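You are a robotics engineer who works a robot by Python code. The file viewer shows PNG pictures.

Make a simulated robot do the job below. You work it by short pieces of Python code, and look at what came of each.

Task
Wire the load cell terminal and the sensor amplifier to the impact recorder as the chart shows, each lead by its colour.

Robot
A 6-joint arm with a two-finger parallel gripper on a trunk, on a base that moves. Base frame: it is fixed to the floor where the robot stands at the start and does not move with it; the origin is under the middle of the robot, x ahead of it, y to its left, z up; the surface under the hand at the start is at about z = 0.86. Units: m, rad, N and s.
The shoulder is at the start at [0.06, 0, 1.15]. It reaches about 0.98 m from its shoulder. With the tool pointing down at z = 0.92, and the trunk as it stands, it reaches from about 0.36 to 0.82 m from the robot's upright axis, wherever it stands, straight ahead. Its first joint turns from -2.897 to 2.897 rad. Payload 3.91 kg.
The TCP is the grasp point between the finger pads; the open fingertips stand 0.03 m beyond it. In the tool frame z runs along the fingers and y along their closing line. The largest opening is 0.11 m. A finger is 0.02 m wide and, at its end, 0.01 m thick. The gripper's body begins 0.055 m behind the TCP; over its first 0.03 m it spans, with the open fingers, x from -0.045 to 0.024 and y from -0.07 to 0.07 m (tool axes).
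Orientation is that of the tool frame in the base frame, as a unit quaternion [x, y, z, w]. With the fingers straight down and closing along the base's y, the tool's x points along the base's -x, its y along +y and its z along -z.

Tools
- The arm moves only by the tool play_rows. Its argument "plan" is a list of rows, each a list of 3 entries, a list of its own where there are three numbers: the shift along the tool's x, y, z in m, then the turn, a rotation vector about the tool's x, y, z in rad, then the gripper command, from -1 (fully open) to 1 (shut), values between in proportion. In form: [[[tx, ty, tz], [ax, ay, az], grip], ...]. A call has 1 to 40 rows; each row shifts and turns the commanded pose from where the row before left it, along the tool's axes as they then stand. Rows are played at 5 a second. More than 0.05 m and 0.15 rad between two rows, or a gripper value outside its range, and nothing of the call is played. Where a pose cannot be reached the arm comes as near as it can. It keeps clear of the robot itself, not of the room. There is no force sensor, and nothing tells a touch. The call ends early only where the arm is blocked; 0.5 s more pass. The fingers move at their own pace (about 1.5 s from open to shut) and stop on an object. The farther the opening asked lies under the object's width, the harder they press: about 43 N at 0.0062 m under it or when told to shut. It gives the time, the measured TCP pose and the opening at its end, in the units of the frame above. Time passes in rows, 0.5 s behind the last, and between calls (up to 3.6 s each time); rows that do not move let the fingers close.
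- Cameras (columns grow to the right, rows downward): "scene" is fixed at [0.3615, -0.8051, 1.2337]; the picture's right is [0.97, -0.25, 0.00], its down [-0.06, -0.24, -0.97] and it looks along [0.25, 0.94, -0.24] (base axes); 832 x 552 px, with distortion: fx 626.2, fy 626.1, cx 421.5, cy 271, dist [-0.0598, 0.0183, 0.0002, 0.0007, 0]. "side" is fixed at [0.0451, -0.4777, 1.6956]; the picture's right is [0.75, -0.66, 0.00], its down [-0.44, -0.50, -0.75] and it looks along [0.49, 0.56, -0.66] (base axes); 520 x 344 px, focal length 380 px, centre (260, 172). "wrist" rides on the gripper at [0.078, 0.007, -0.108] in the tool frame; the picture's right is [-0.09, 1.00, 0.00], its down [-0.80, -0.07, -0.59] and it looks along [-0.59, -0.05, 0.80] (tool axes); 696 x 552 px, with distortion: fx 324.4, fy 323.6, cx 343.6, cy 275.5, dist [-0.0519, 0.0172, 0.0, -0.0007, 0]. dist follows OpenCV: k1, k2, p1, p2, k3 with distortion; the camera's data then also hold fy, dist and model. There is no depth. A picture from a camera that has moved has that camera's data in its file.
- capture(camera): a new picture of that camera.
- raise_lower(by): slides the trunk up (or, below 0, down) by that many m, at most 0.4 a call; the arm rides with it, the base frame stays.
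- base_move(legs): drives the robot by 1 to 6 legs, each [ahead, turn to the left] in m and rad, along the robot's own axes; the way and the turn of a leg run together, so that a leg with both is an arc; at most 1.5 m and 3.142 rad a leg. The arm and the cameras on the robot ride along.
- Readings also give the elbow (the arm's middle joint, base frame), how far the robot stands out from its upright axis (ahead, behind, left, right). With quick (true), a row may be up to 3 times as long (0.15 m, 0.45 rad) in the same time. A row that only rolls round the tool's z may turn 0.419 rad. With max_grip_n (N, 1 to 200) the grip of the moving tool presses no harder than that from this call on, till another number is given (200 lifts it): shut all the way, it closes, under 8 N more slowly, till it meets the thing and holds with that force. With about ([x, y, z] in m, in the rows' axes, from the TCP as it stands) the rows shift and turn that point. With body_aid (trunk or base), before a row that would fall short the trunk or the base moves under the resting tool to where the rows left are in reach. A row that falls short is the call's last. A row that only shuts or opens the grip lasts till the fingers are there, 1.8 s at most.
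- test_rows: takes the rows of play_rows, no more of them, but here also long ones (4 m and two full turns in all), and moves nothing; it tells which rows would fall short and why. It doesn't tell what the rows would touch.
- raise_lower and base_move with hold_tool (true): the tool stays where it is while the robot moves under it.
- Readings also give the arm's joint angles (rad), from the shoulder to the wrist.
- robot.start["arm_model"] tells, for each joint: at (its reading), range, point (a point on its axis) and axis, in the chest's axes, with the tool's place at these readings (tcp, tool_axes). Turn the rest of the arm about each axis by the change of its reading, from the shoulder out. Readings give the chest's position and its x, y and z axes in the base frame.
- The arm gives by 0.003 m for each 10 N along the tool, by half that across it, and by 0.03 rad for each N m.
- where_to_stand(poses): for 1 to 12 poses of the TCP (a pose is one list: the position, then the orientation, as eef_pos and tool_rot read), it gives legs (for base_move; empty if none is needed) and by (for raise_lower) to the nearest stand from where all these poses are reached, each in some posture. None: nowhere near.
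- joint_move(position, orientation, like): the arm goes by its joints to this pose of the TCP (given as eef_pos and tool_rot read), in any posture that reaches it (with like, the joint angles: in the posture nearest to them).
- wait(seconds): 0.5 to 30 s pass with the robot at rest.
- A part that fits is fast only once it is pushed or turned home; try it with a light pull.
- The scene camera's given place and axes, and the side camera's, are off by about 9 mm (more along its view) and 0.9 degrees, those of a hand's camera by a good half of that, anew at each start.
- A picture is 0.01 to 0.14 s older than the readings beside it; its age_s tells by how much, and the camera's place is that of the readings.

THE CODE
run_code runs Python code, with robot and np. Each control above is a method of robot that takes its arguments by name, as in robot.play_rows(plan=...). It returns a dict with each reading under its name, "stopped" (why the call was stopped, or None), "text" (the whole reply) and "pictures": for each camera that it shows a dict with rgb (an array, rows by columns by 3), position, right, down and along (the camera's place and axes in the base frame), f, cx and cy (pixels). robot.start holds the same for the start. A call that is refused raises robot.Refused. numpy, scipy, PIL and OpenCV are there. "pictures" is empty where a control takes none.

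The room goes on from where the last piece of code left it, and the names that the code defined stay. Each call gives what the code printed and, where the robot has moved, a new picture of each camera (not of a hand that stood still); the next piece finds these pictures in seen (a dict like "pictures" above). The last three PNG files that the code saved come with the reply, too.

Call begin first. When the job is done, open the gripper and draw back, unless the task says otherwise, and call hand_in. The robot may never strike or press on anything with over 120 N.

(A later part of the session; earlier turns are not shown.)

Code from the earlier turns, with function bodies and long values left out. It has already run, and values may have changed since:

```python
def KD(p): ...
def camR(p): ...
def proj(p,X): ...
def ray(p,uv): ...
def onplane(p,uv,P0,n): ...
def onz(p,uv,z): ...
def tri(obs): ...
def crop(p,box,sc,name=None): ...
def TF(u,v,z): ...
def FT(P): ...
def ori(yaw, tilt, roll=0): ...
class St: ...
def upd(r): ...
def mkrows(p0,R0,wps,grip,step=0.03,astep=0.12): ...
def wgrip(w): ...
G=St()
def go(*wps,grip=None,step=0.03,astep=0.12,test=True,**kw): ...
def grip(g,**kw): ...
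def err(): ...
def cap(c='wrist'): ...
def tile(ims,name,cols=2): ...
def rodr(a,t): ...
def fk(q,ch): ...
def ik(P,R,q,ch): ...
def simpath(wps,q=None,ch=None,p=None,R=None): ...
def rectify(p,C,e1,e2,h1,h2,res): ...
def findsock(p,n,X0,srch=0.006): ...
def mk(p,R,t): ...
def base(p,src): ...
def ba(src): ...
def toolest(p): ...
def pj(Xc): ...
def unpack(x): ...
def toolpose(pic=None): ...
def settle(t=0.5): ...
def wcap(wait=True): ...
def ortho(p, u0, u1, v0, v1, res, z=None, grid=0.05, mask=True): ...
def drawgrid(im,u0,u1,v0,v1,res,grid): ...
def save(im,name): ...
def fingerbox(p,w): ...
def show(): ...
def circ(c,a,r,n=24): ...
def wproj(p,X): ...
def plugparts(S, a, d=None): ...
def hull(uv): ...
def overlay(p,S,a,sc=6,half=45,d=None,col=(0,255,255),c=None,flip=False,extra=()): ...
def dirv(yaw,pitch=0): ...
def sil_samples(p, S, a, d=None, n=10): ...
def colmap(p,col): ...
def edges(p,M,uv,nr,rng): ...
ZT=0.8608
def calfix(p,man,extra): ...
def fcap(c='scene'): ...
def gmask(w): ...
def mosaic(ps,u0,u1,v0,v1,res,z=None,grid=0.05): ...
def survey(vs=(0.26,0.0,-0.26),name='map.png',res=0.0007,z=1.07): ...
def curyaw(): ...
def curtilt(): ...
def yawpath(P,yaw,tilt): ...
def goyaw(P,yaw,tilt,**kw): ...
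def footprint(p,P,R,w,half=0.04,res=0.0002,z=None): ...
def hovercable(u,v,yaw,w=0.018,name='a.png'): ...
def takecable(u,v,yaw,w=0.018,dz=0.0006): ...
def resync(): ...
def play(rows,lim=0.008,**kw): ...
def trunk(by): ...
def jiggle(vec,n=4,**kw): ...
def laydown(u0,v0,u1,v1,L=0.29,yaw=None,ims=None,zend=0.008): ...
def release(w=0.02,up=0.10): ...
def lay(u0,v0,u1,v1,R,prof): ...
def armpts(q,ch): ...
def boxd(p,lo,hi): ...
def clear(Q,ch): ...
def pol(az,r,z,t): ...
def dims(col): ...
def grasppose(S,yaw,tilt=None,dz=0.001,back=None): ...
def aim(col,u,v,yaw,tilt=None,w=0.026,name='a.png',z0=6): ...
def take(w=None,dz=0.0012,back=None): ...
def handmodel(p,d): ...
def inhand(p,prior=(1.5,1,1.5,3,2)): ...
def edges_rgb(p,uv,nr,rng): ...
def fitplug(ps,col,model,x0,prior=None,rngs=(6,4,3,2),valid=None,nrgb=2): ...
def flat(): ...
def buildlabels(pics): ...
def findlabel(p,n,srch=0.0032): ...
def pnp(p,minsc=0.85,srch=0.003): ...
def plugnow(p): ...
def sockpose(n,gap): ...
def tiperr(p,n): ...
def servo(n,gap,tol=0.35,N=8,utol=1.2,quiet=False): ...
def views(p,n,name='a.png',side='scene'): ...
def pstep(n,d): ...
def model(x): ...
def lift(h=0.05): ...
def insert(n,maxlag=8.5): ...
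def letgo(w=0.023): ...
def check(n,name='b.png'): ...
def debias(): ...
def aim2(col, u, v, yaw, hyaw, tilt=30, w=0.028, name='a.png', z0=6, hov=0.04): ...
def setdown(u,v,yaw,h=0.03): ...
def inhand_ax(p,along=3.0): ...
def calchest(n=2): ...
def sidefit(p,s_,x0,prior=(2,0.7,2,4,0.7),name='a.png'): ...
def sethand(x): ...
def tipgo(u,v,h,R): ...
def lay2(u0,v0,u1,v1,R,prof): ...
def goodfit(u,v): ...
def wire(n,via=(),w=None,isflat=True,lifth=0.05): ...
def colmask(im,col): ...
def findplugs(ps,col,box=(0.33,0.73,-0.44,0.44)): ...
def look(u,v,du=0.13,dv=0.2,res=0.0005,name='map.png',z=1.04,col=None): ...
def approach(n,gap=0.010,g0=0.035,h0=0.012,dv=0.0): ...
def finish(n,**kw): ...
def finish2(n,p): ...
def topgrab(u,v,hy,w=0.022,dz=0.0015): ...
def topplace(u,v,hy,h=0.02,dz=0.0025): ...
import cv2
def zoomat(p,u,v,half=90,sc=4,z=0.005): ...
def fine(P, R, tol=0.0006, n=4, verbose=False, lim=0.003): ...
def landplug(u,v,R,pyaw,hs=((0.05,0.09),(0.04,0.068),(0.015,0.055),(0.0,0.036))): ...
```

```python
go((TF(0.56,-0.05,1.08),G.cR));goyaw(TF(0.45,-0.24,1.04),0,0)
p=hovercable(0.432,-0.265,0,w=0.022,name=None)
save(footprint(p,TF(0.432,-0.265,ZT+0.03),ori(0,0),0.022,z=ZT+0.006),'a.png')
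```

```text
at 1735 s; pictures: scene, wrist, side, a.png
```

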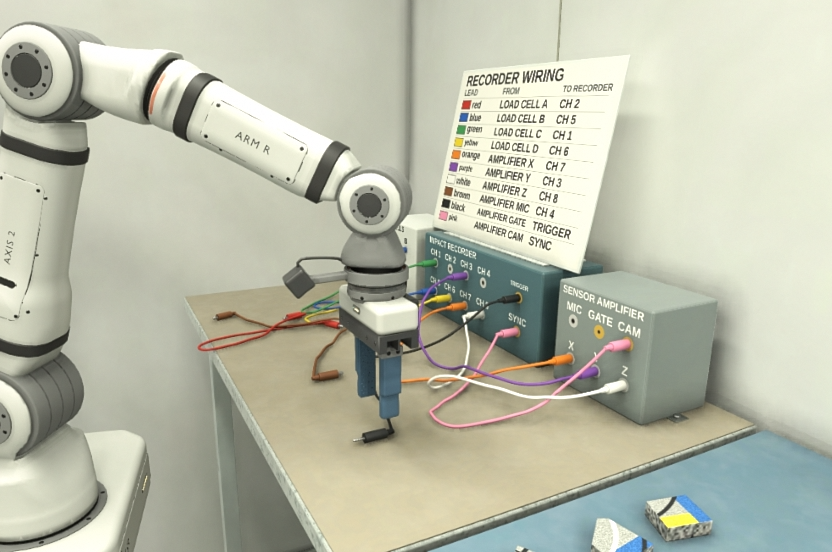

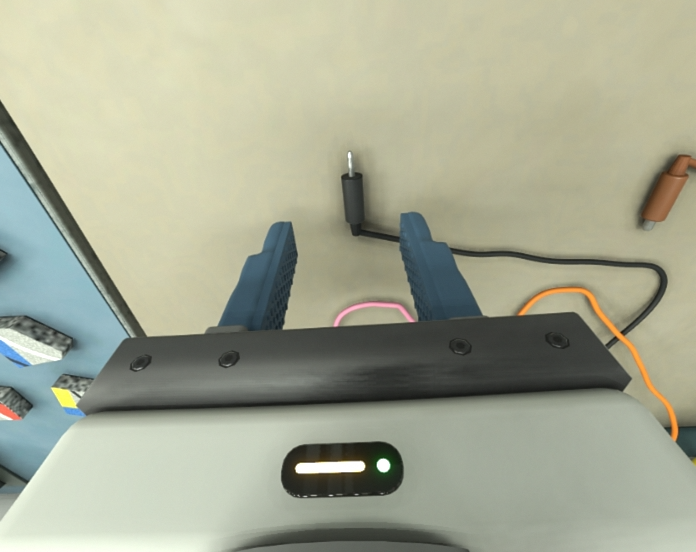

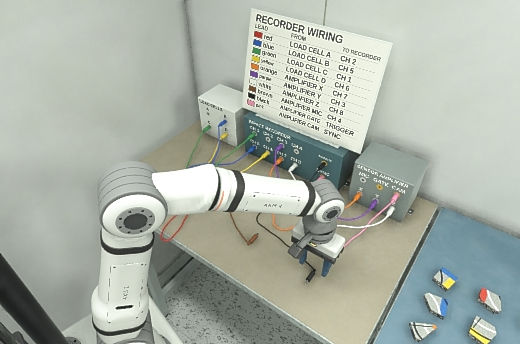

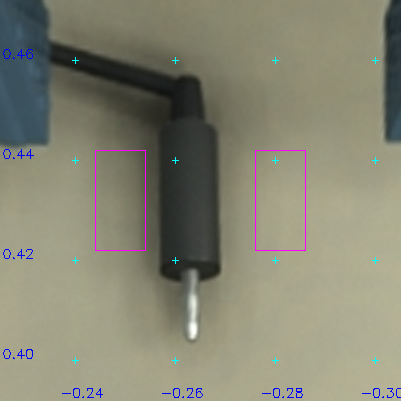

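```python
takecable(0.432,-0.263,1,w=0.022,dz=0.0015)
assert 0.009<G.w<0.0125
topplace(0.452,-0.285,111);release(0.02)
r=look(0.46,-0.26,0.10,0.15,0.0003,col='black')
```

```text
pos err [-0.6 -0.5 -1.3]
width 0.0109
black []
at 1760 s; pictures: scene, wrist, side, map.png
```

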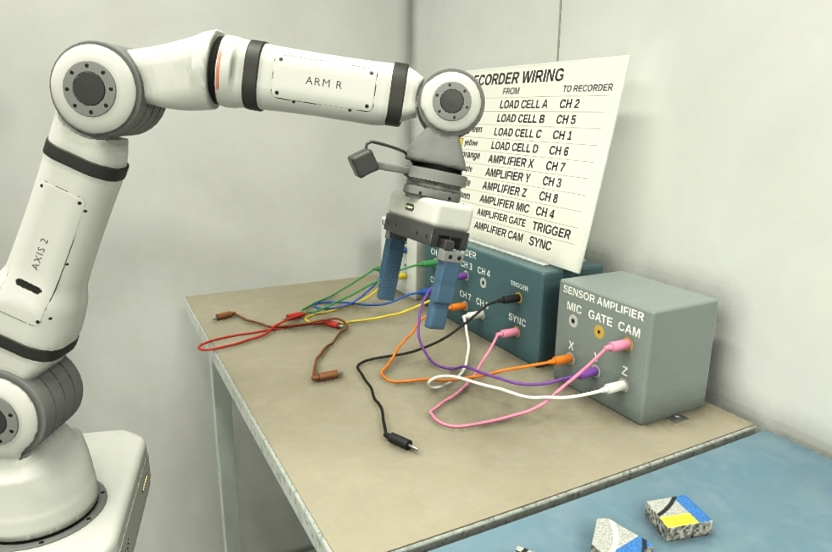

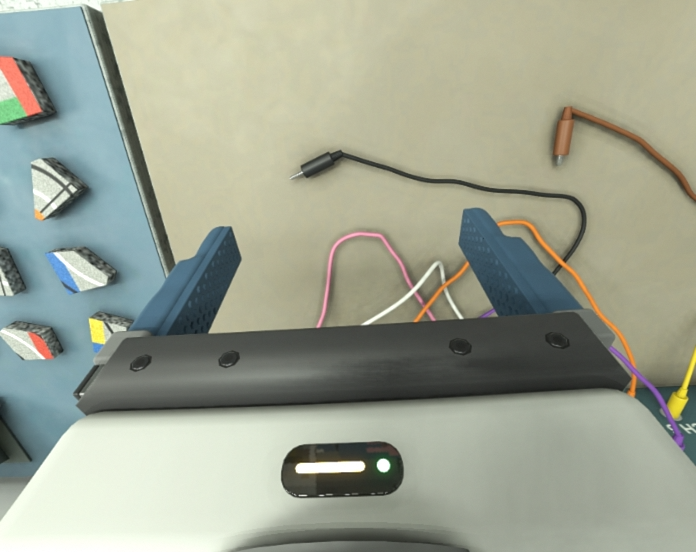

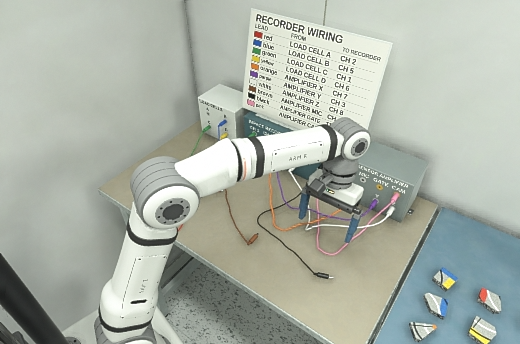

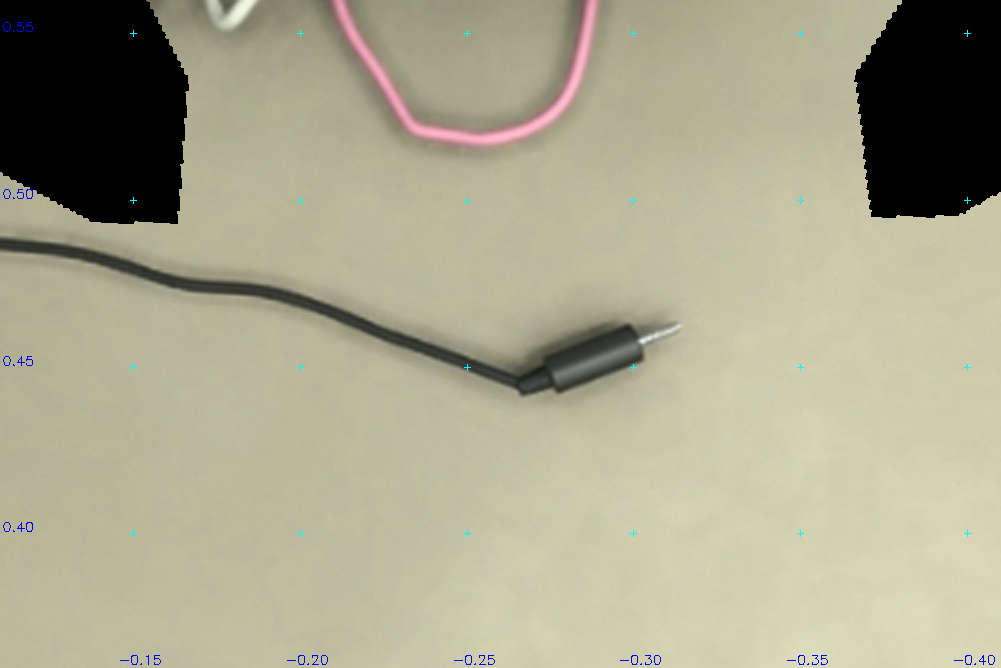

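```python
aim('black',0.4572,-0.3012,-70,w=0.026);goodfit(0.4572,-0.3012)
```

```text
black fit [ 457.7 -300.3    5.8  -68.6    0.1] (0.15, 57, 80)
at 1765 s; pictures: scene, wrist, side, a.png
```

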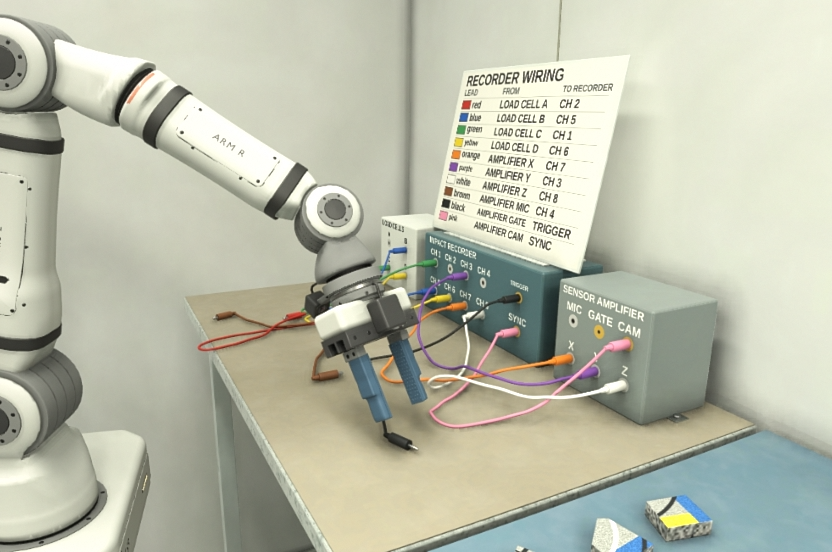

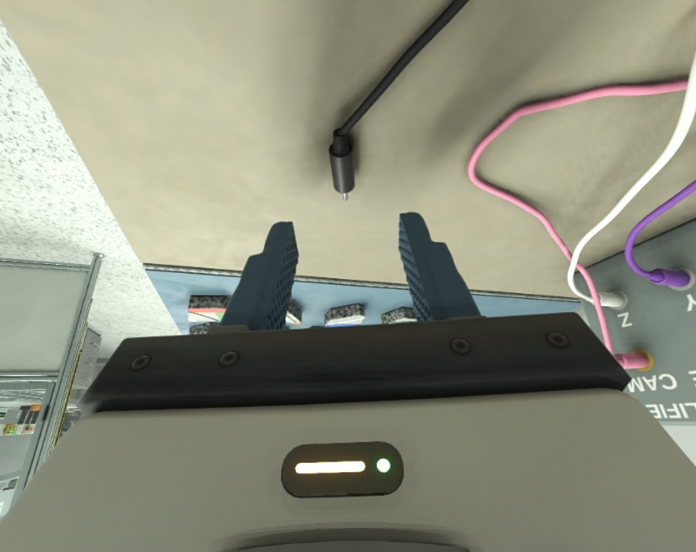

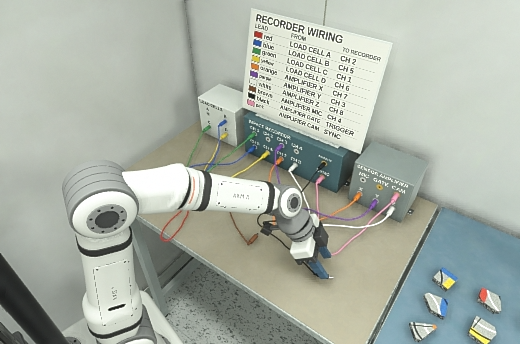

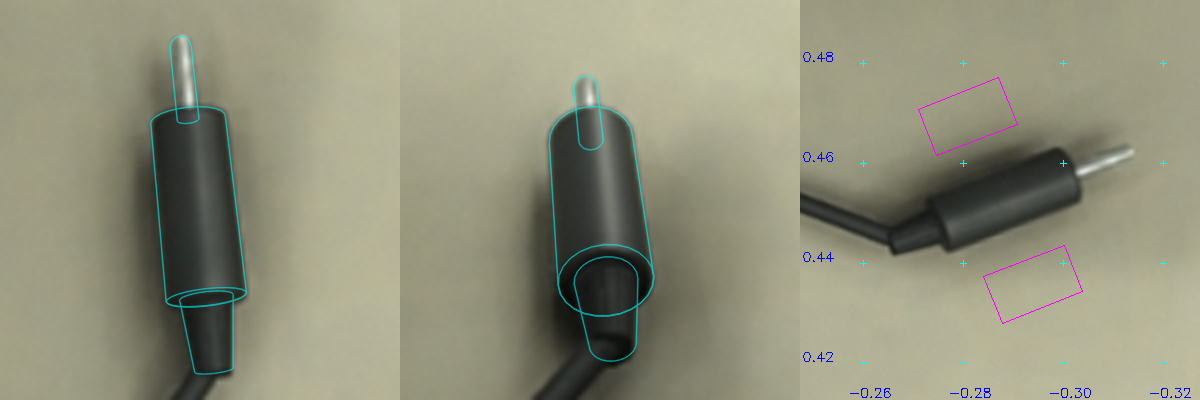

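```python
flat();take();assert 0.0095<G.w<0.0125
lift(0.05)
for u,v,z,y in [(0.47,-0.27,1.03,-45),(0.54,-0.28,1.05,-10),(0.63,-0.295,1.03,0)]: goyaw(TF(u,v,z),y,30,step=0.015,astep=0.1)
settle();print(G.w)
```

```text
flat [ 457.7 -300.2    6.   -68.6] (0.18, 57, 80)
pos err [-0.7 -0.2 -0.5] width 0.0109 in hand [-11.3   0.   37.4] 30.1
in hand loose [-11.5   0.1  37.3  29.9  -0.5] (0.29, 26, 40) tight [-11.5   0.2  37.3  30.1  -0.1] 0.0109
0.0109
at 1783 s; pictures: scene, wrist, side
```

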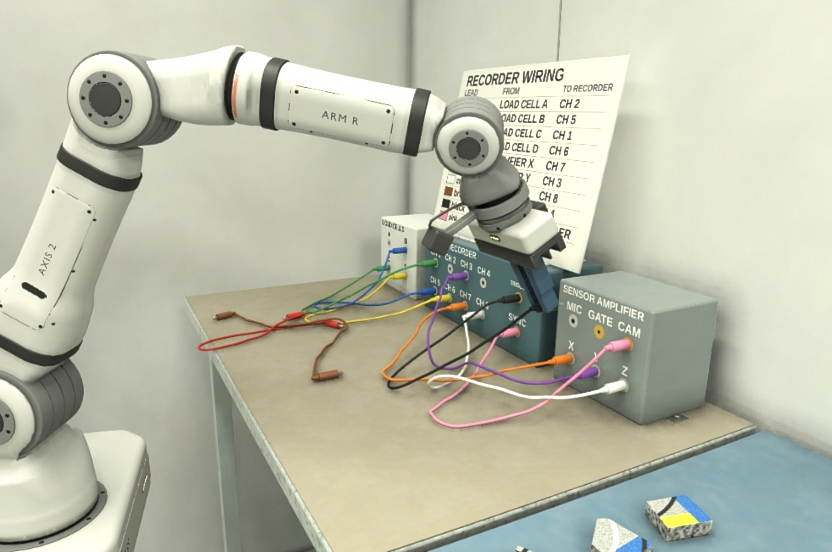

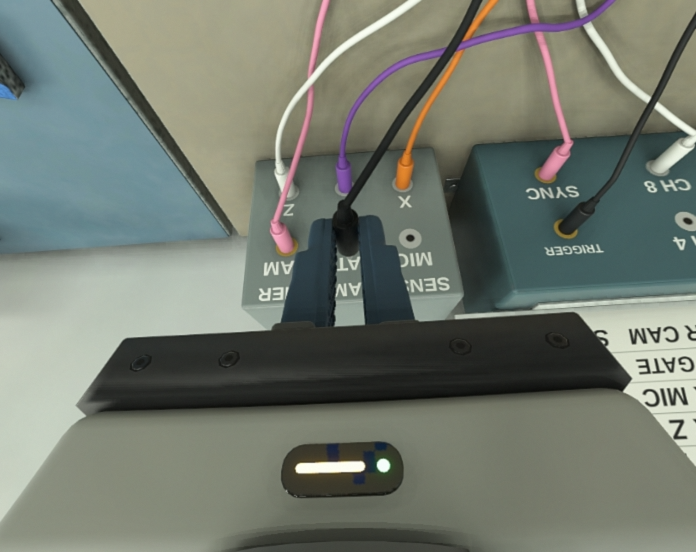

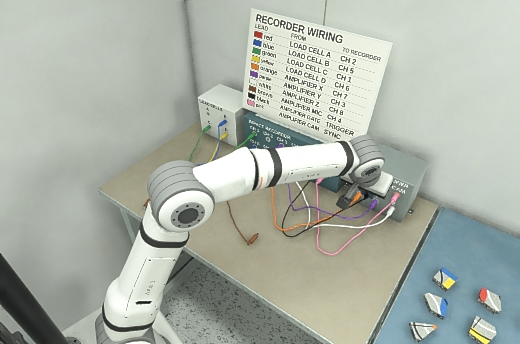

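```python
finish('GATE')
```

```text
loose [-11.4   0.   37.3  30.1  -0.5] (0.26, 30, 40) change [ 0.2 -0.1  0.   0.2 -0. ] 0.0109
servo GATE it 1 tip [-9.55 -0.16 -0.47] axis deg [0.1 0. ] marks 5 0.02
servo GATE it 9 tip [-2.09 -0.35  0.27] axis deg [ 0.1 -0. ] marks 4 0.05
lateral [-0.2 -0.1] loose [ 0.2 -0.2  0.2  0.6 -0.3]
depth/lag 1.0/-0.1 3.6/0.3 5.9/1.0 8.4/1.5 9.7/3.2 12.0/2.4 13.1/2.8 14.2/3.2 14.2/4.7 14.2/6.3 14.2/0.0 14.2/-2.0 14.2/3.0 14.2/0.0 held True
check GATE black [-0.   0.  -0.   0.4  0.4] (0.08, 36, 40) 6
at 1812 s; pictures: scene, wrist, side, b.png
```

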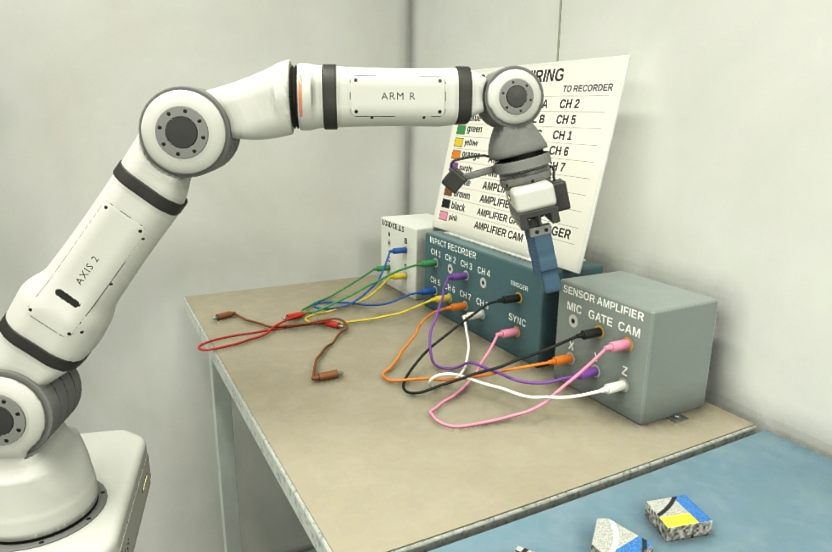

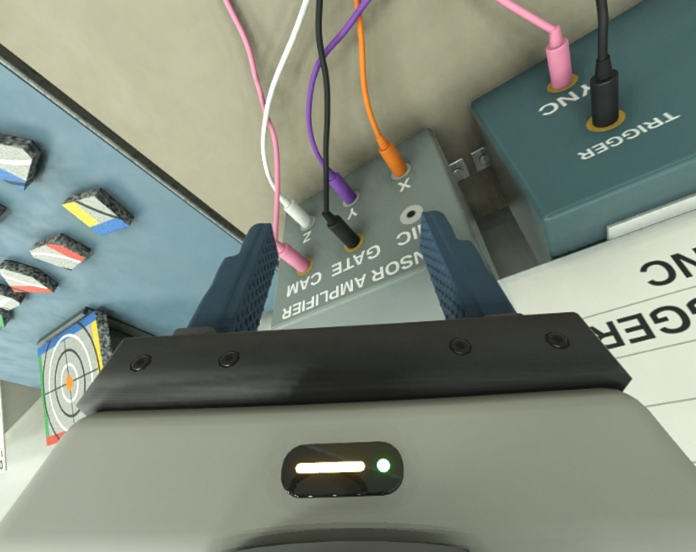

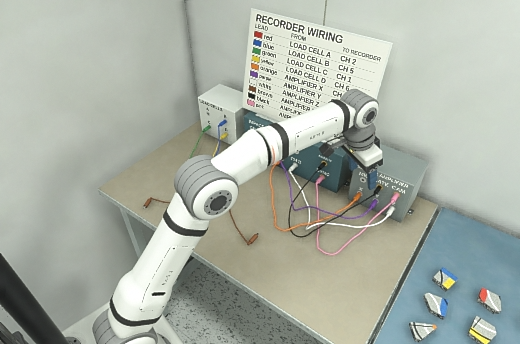

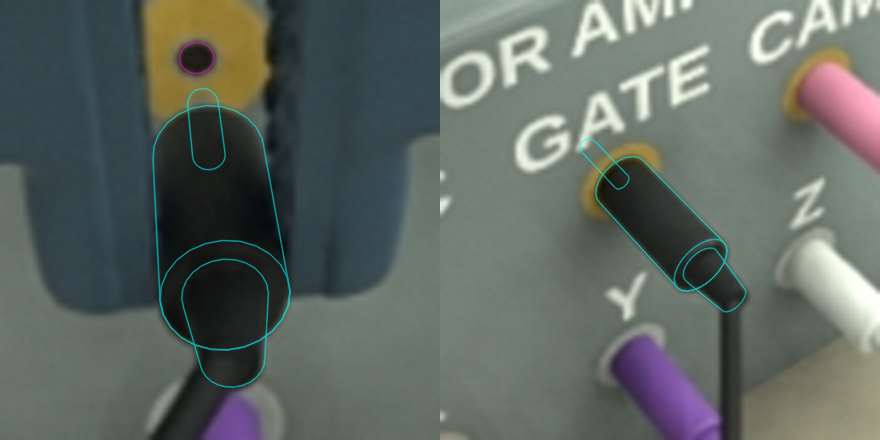

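```python
go((TF(0.56,-0.25,1.08),G.cR));goyaw(TF(0.47,0.0,1.08),0,0)
goyaw(TF(0.47,0.12,1.08),0,-12,grip=-1);p1=wcap()
goyaw(TF(0.56,0.12,1.08),0,-5,grip=-1);p2=wcap()
save(mosaic([p1,p2],0.28,0.66,-0.15,0.40,0.0005,z=ZT+0.005),'map.png')
print(findplugs([p1],'brown'),findplugs([p1],'red'))
```

```text
[(0.4553, -0.0756, 0.4, 1556.0), (0.3535, 0.2609, -158.2, 1470.0)] [(0.47, 0.2052, -167.4, 1547.0)]
at 1818 s; pictures: scene, wrist, side, map.png
```

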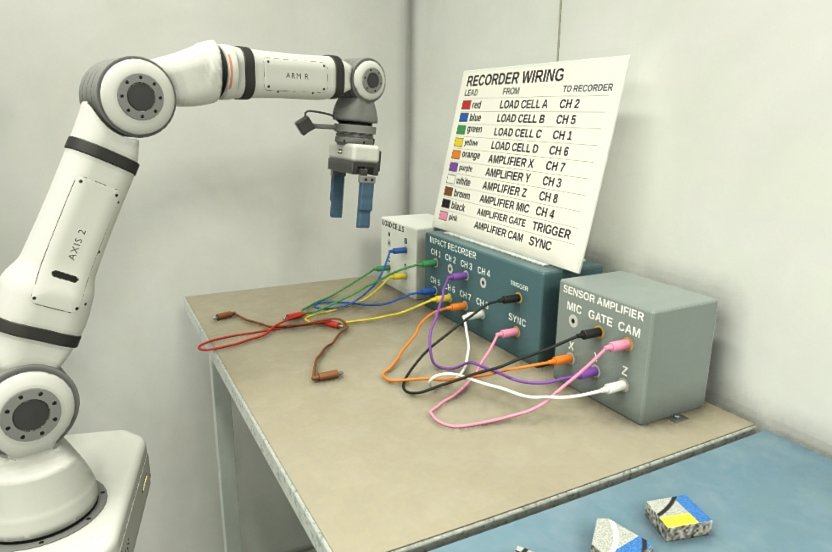

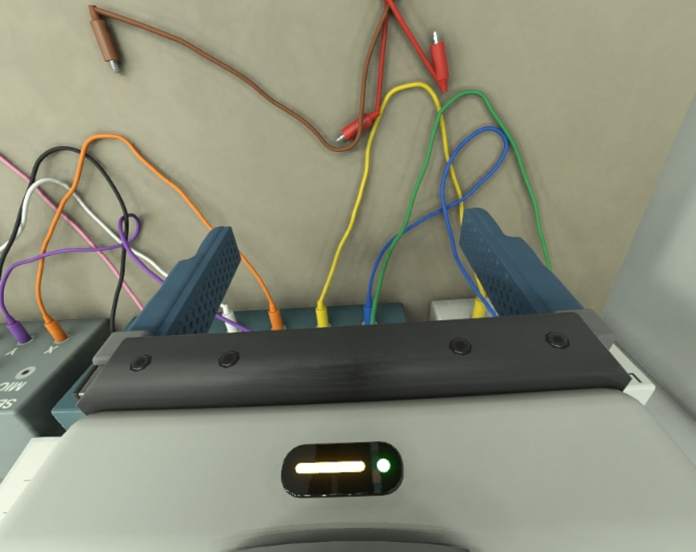

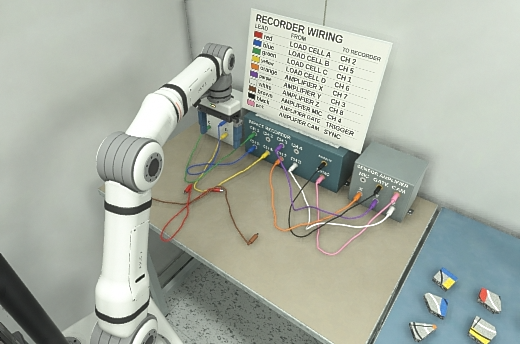

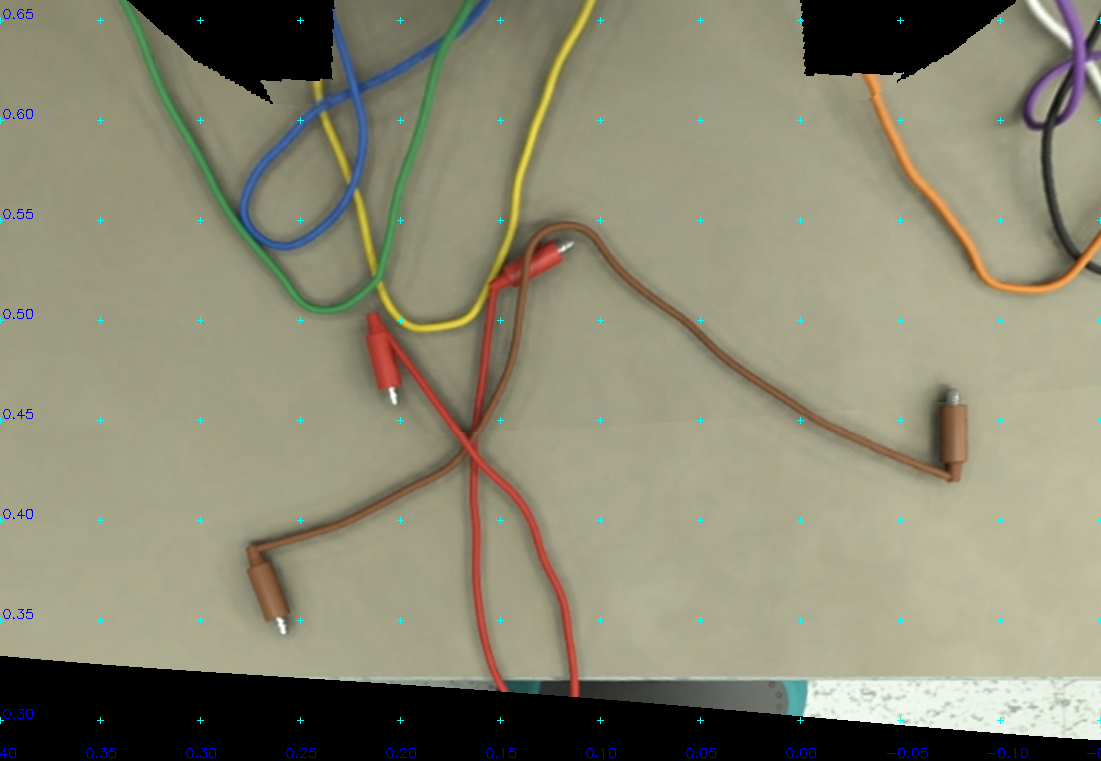

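```python
p=hovercable(0.457,0.1805,38,w=0.011,name=None)
save(footprint(p,TF(0.457,0.1805,ZT+0.03),ori(38,0),0.011,z=ZT+0.007),'a.png')
```

```text
at 1822 s; pictures: scene, wrist, side, a.png
```

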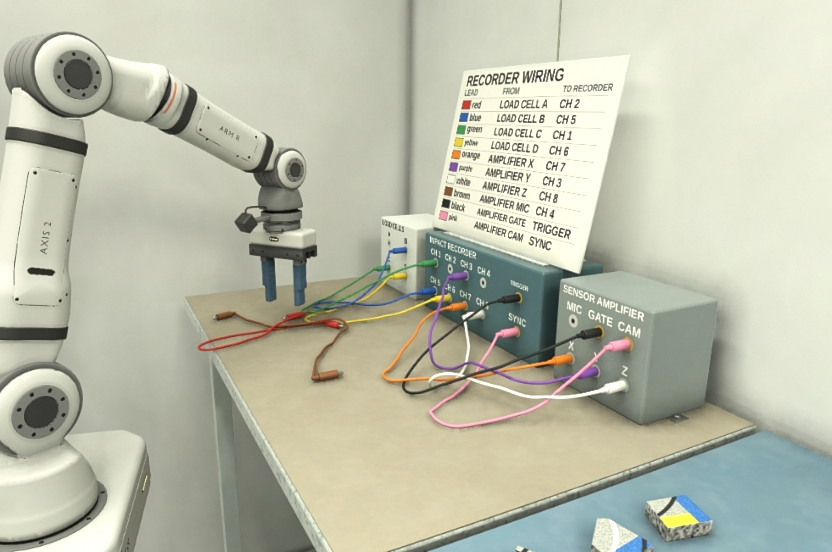

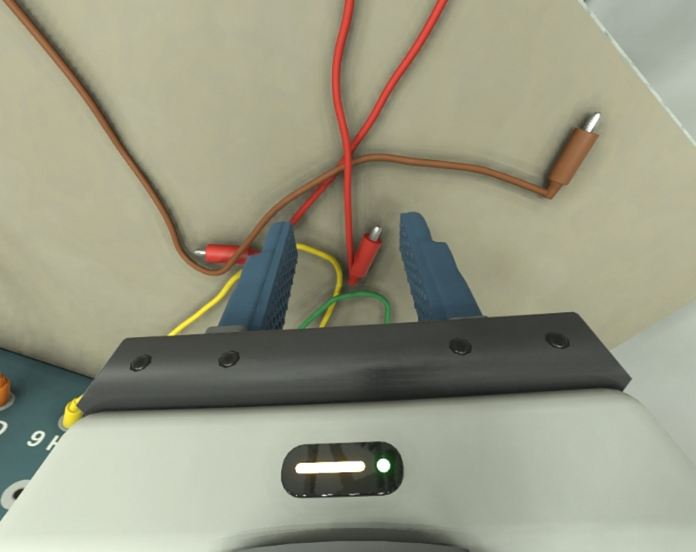

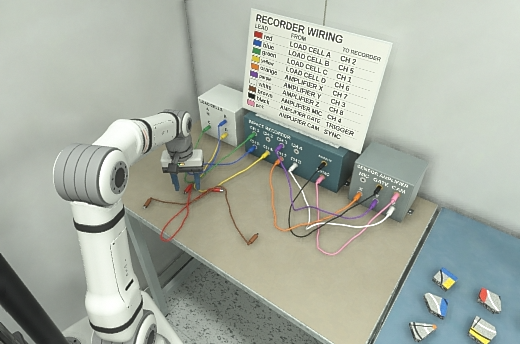

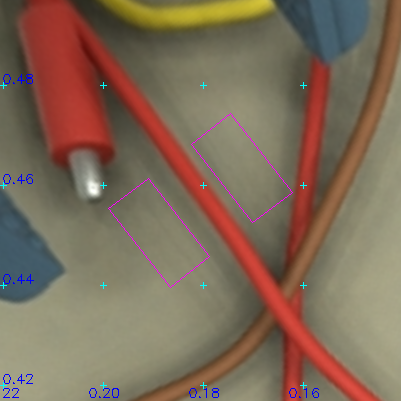

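```python
takecable(0.4582,0.1802,37.5,w=0.0105,dz=0.003)
assert 0.0018<G.w<0.0035
go((G.cp+[0,0,0.09],G.cR),step=0.01);settle();print(G.w);c1=cap('scene')
R=ori(60,0);go((TF(0.495,0.285,ZT+0.12),R),step=0.01);settle();print(G.w);c2=cap('scene')
tile([cv2.resize(c['rgb'][200:400,160:400],None,fx=3,fy=3,interpolation=cv2.INTER_CUBIC) for c in (c1,c2)],'a.png')
```

```text
pos err [ 0.2  0.1 -0.3]
width 0.0022
0.0023
0.002
at 1839 s; pictures: scene, wrist, side, a.png
```

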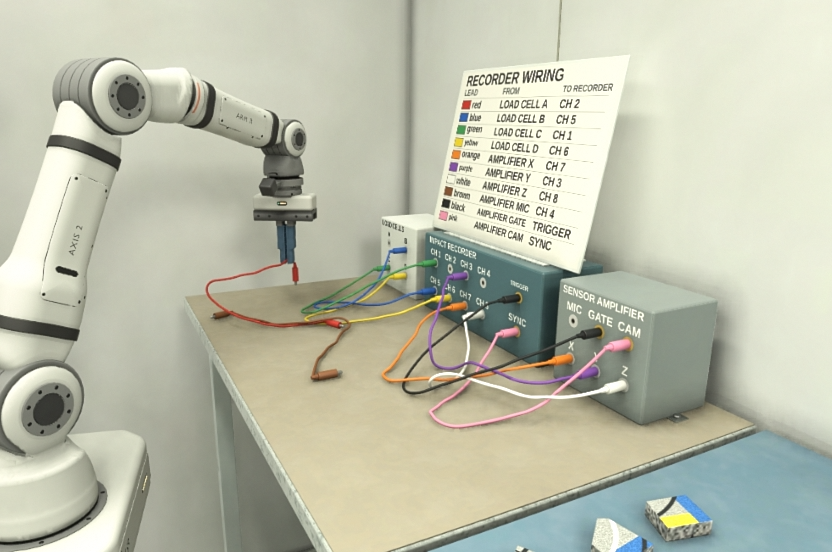

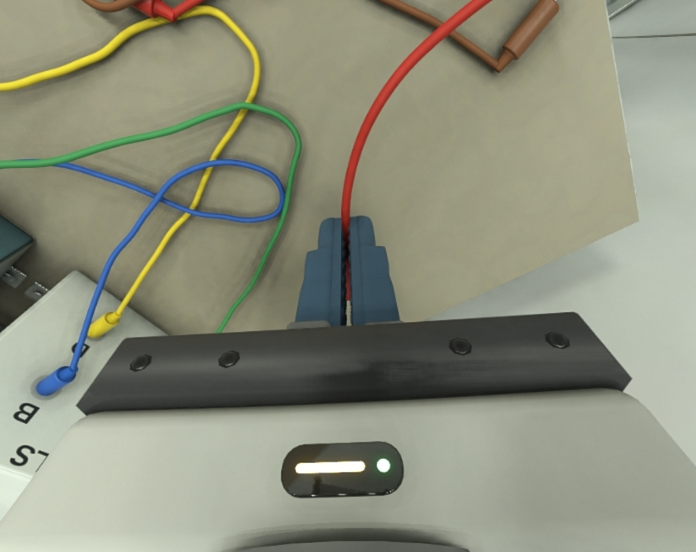

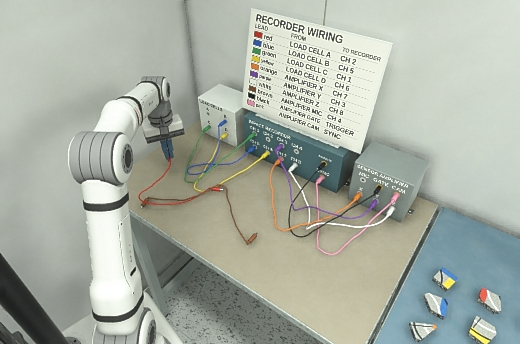

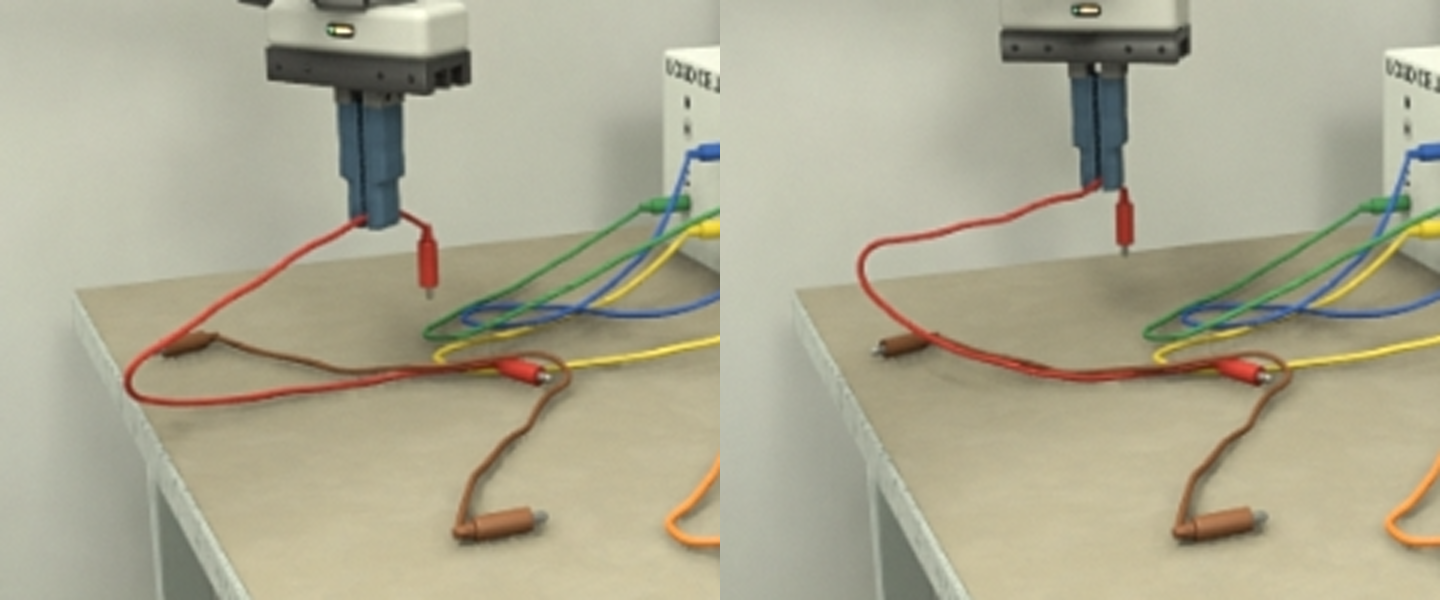

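```python
R=ori(50,0)
go((TF(0.53,0.305,ZT+0.105),R),step=0.01)
landplug(0.475,0.29,R,15,hs=((0.05,0.095),(0.043,0.075),(0.018,0.06),(0.0,0.036)));print(G.w)
c=cap('scene');s=cap('side')
tile([cv2.resize(c['rgb'][230:400,160:400],None,fx=3,fy=3,interpolation=cv2.INTER_CUBIC),cv2.resize(s['rgb'][120:248,100:260],None,fx=4,fy=4,interpolation=cv2.INTER_CUBIC)],'a.png')
```

```text
0.002
at 1846 s; pictures: scene, wrist, side, a.png
```

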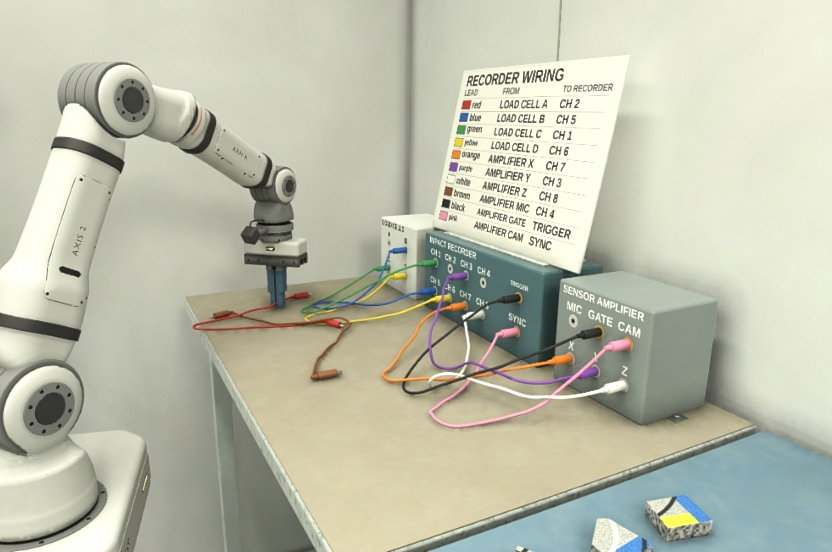

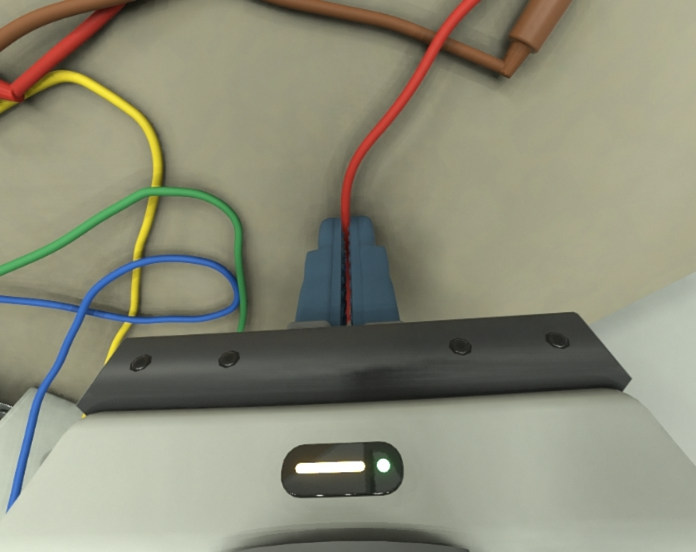

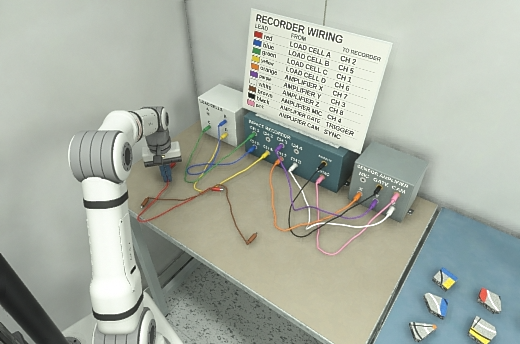

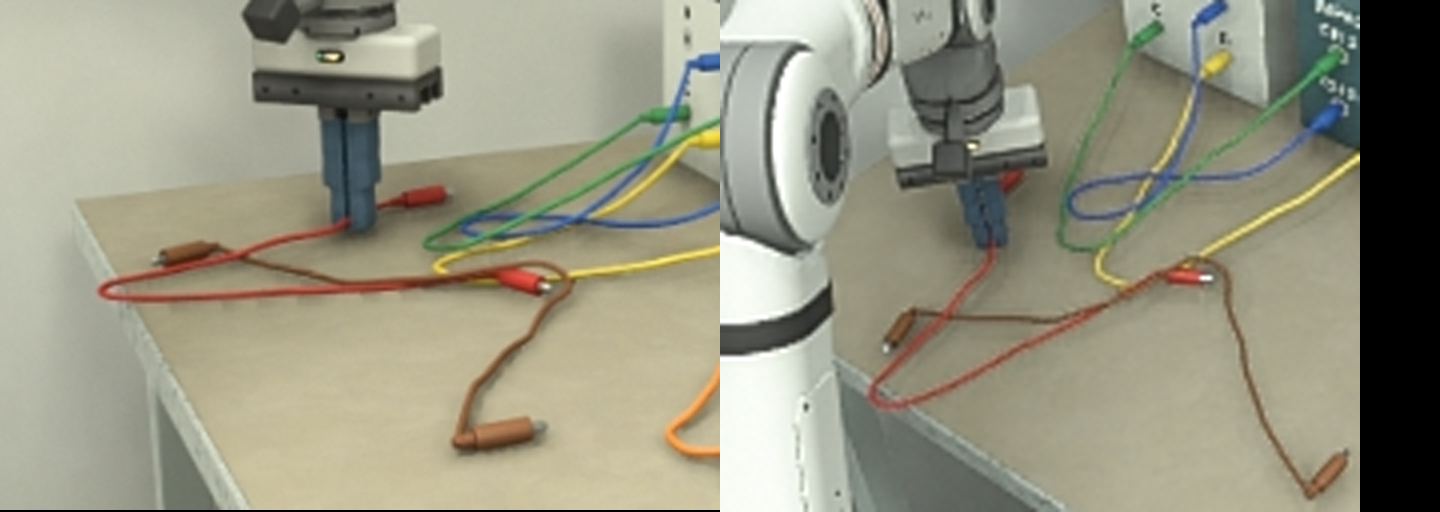

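```python
go((G.cp-[0,0,0.002],G.cR));grip(wgrip(0.008));settle(0.6);release(0.014)
r=look(0.53,0.31,0.14,0.16,0.0004,col='red')
rr=[x for x in r if x[1]>0.27]
if len(rr)==1: aim('red',*rr[0][:3],w=0.026);goodfit(*rr[0][:2])
```

```text
red [(0.5435, 0.3018, -28.2, 1418.0)]
red fit [544.1 302.    6.8 -28.1  -1.1] (0.2, 58, 80)
at 1860 s; pictures: scene, wrist, side, map.png, a.png
```

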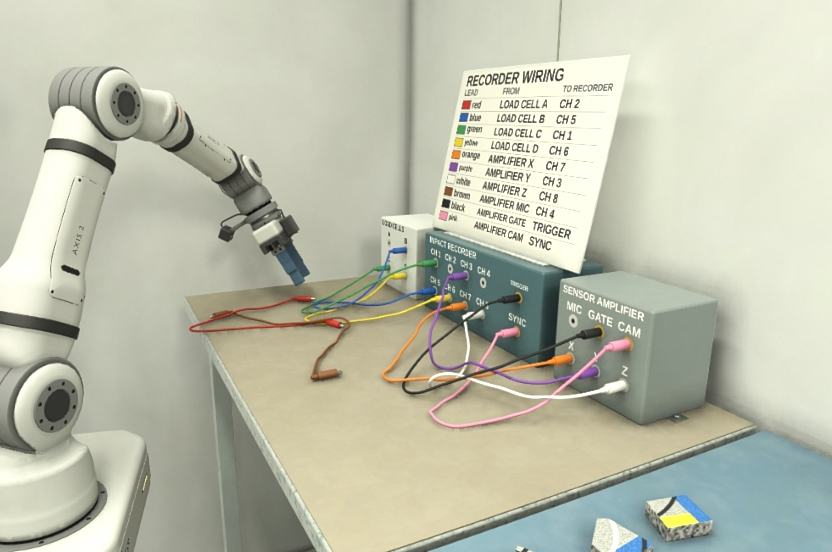

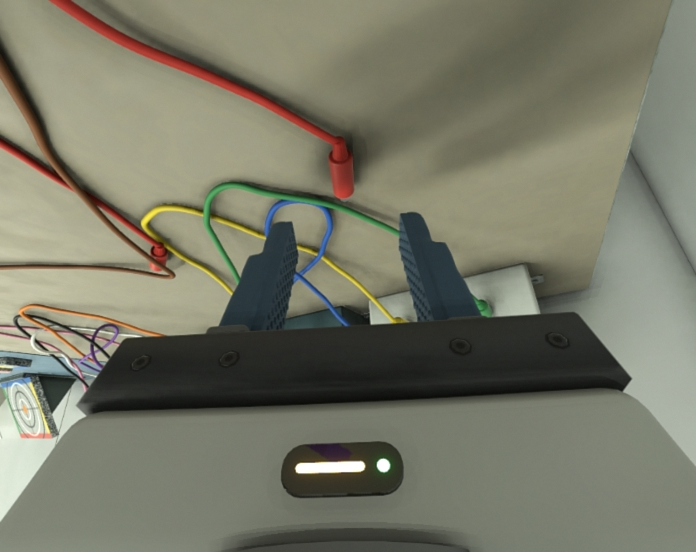

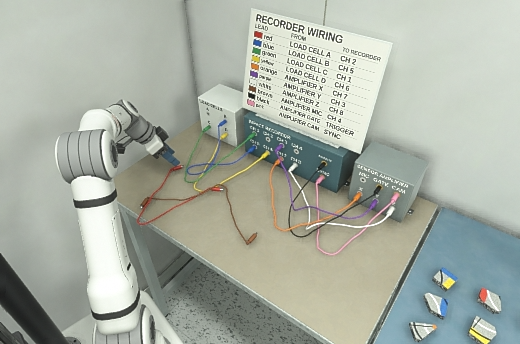

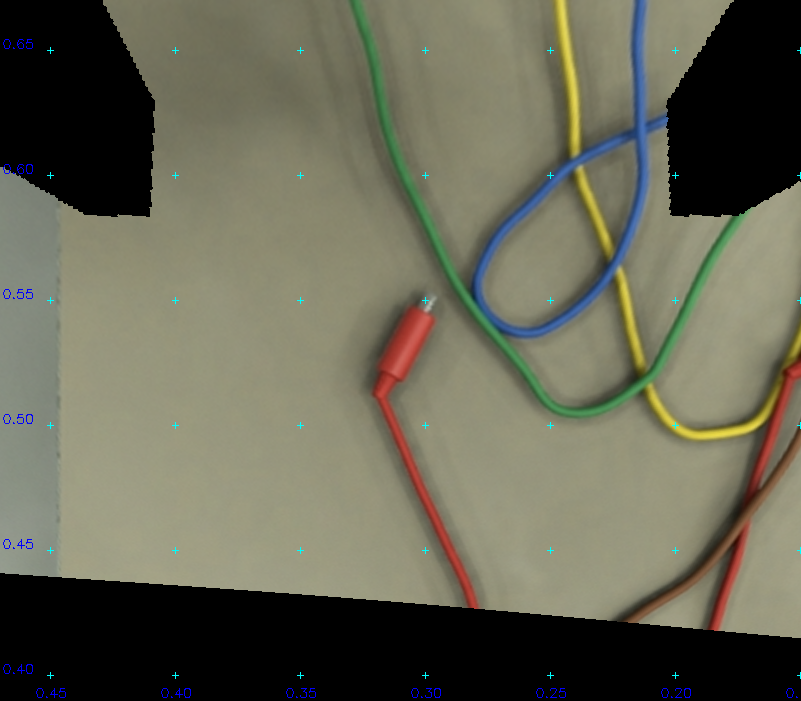

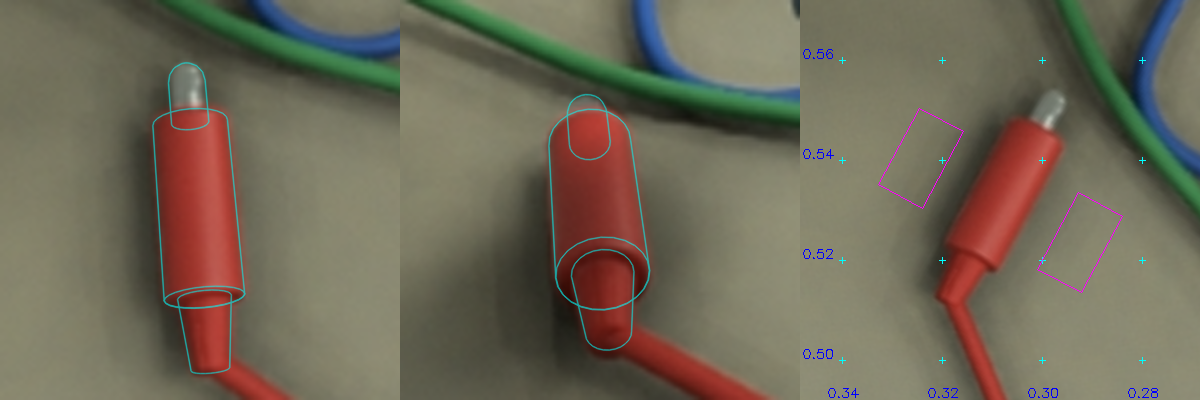

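```python
flat();take();assert 0.0095<G.w<0.0125
lift(0.05)
for u,v,z,y in [(0.56,0.325,1.01,-10),(0.62,0.34,1.02,0)]: goyaw(TF(u,v,z),y,30,step=0.015,astep=0.1)
finish('A')
```

```text
flat [544.7 301.6   6.  -28.1] (0.22, 57, 80)
pos err [-0.   0.1 -0.1] width 0.0111 in hand [-11.7   0.   37.1] 30.3
in hand loose [-11.2   0.   37.   29.6  -0.9] (0.35, 18, 40) tight [-11.3   0.2  37.2  30.2  -0.2] 0.0111
loose [-11.2   0.2  37.2  29.6  -0.4] (0.17, 31, 40) change [-0.   0.2  0.2 -0.   0.4] 0.0111
servo A it 1 tip [-10.08   0.21  -0.43] axis deg [-0.1 -0. ] marks 4 0.12
servo A it 2 tip [-1.48  0.31 -0.18] axis deg [-0.1  0. ] marks 4 0.12
lateral [-0.6 -0.6] loose [-0.2  0.1  0.  -0.5  0.3]
depth/lag 1.8/-0.3 3.6/0.9 5.6/1.9 6.4/2.6 7.0/3.5 7.7/4.3 10.2/3.3 11.5/3.6 11.6/4.9 11.7/6.4 11.5/0.1 11.5/-1.8 11.7/3.0 11.5/0.2 held True
check A red [ 0.2 -0.  -0.  -0.1  0.4] (0.09, 37, 40) 4
at 1896 s; pictures: scene, wrist, side, b.png
```

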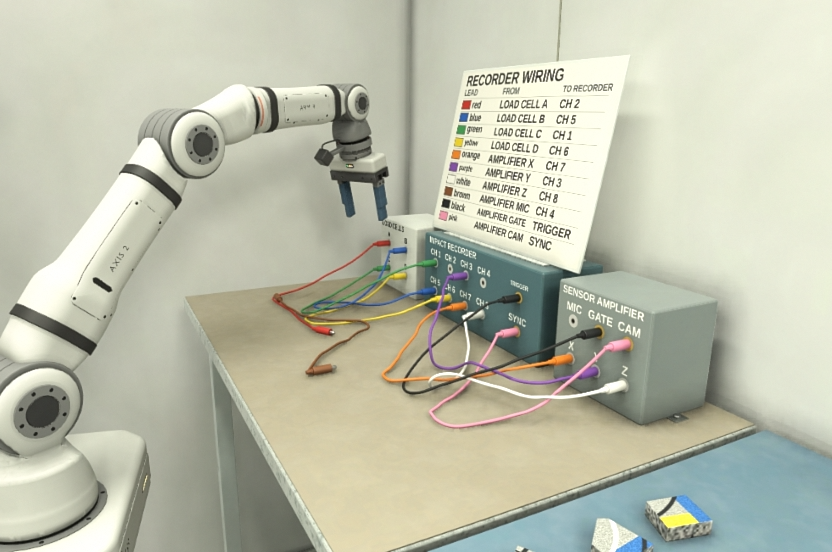

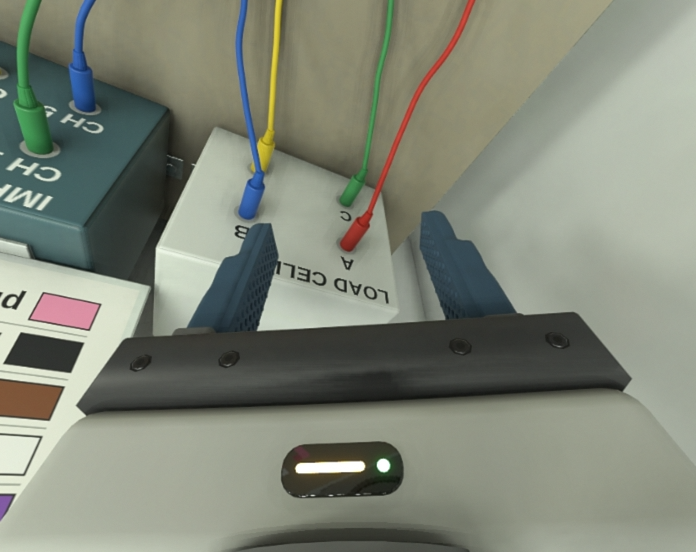

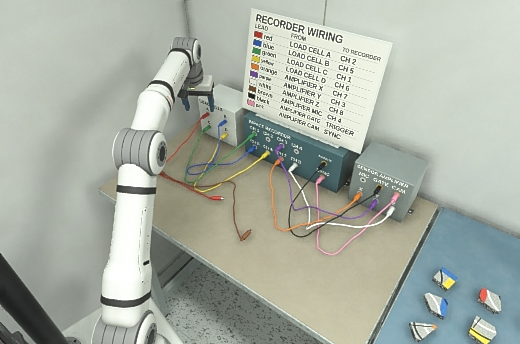

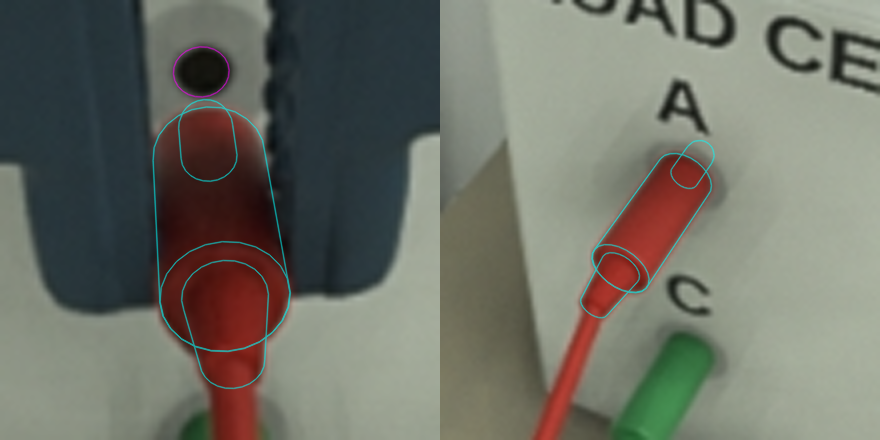

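```python
go((TF(0.55,0.30,1.08),G.cR))
goyaw(TF(0.50,0.26,1.03),0,-10,grip=-1);p1=wcap()
goyaw(TF(0.52,0.05,1.05),0,-10,grip=-1);p2=wcap()
save(mosaic([p1,p2],0.36,0.66,-0.12,0.42,0.0005,z=ZT+0.005),'map.png')
save(zoomat(p1,0.47,0.29,100,4)[::-1,::-1],'a.png')
print(findplugs([p2],'brown'),findplugs([p2],'red'))
```

```text
[(0.4863, 0.3507, 87.7, 1784.0)] [(0.5089, 0.0976, -57.0, 1311.0)]
at 1902 s; pictures: scene, wrist, side, map.png, a.png
```

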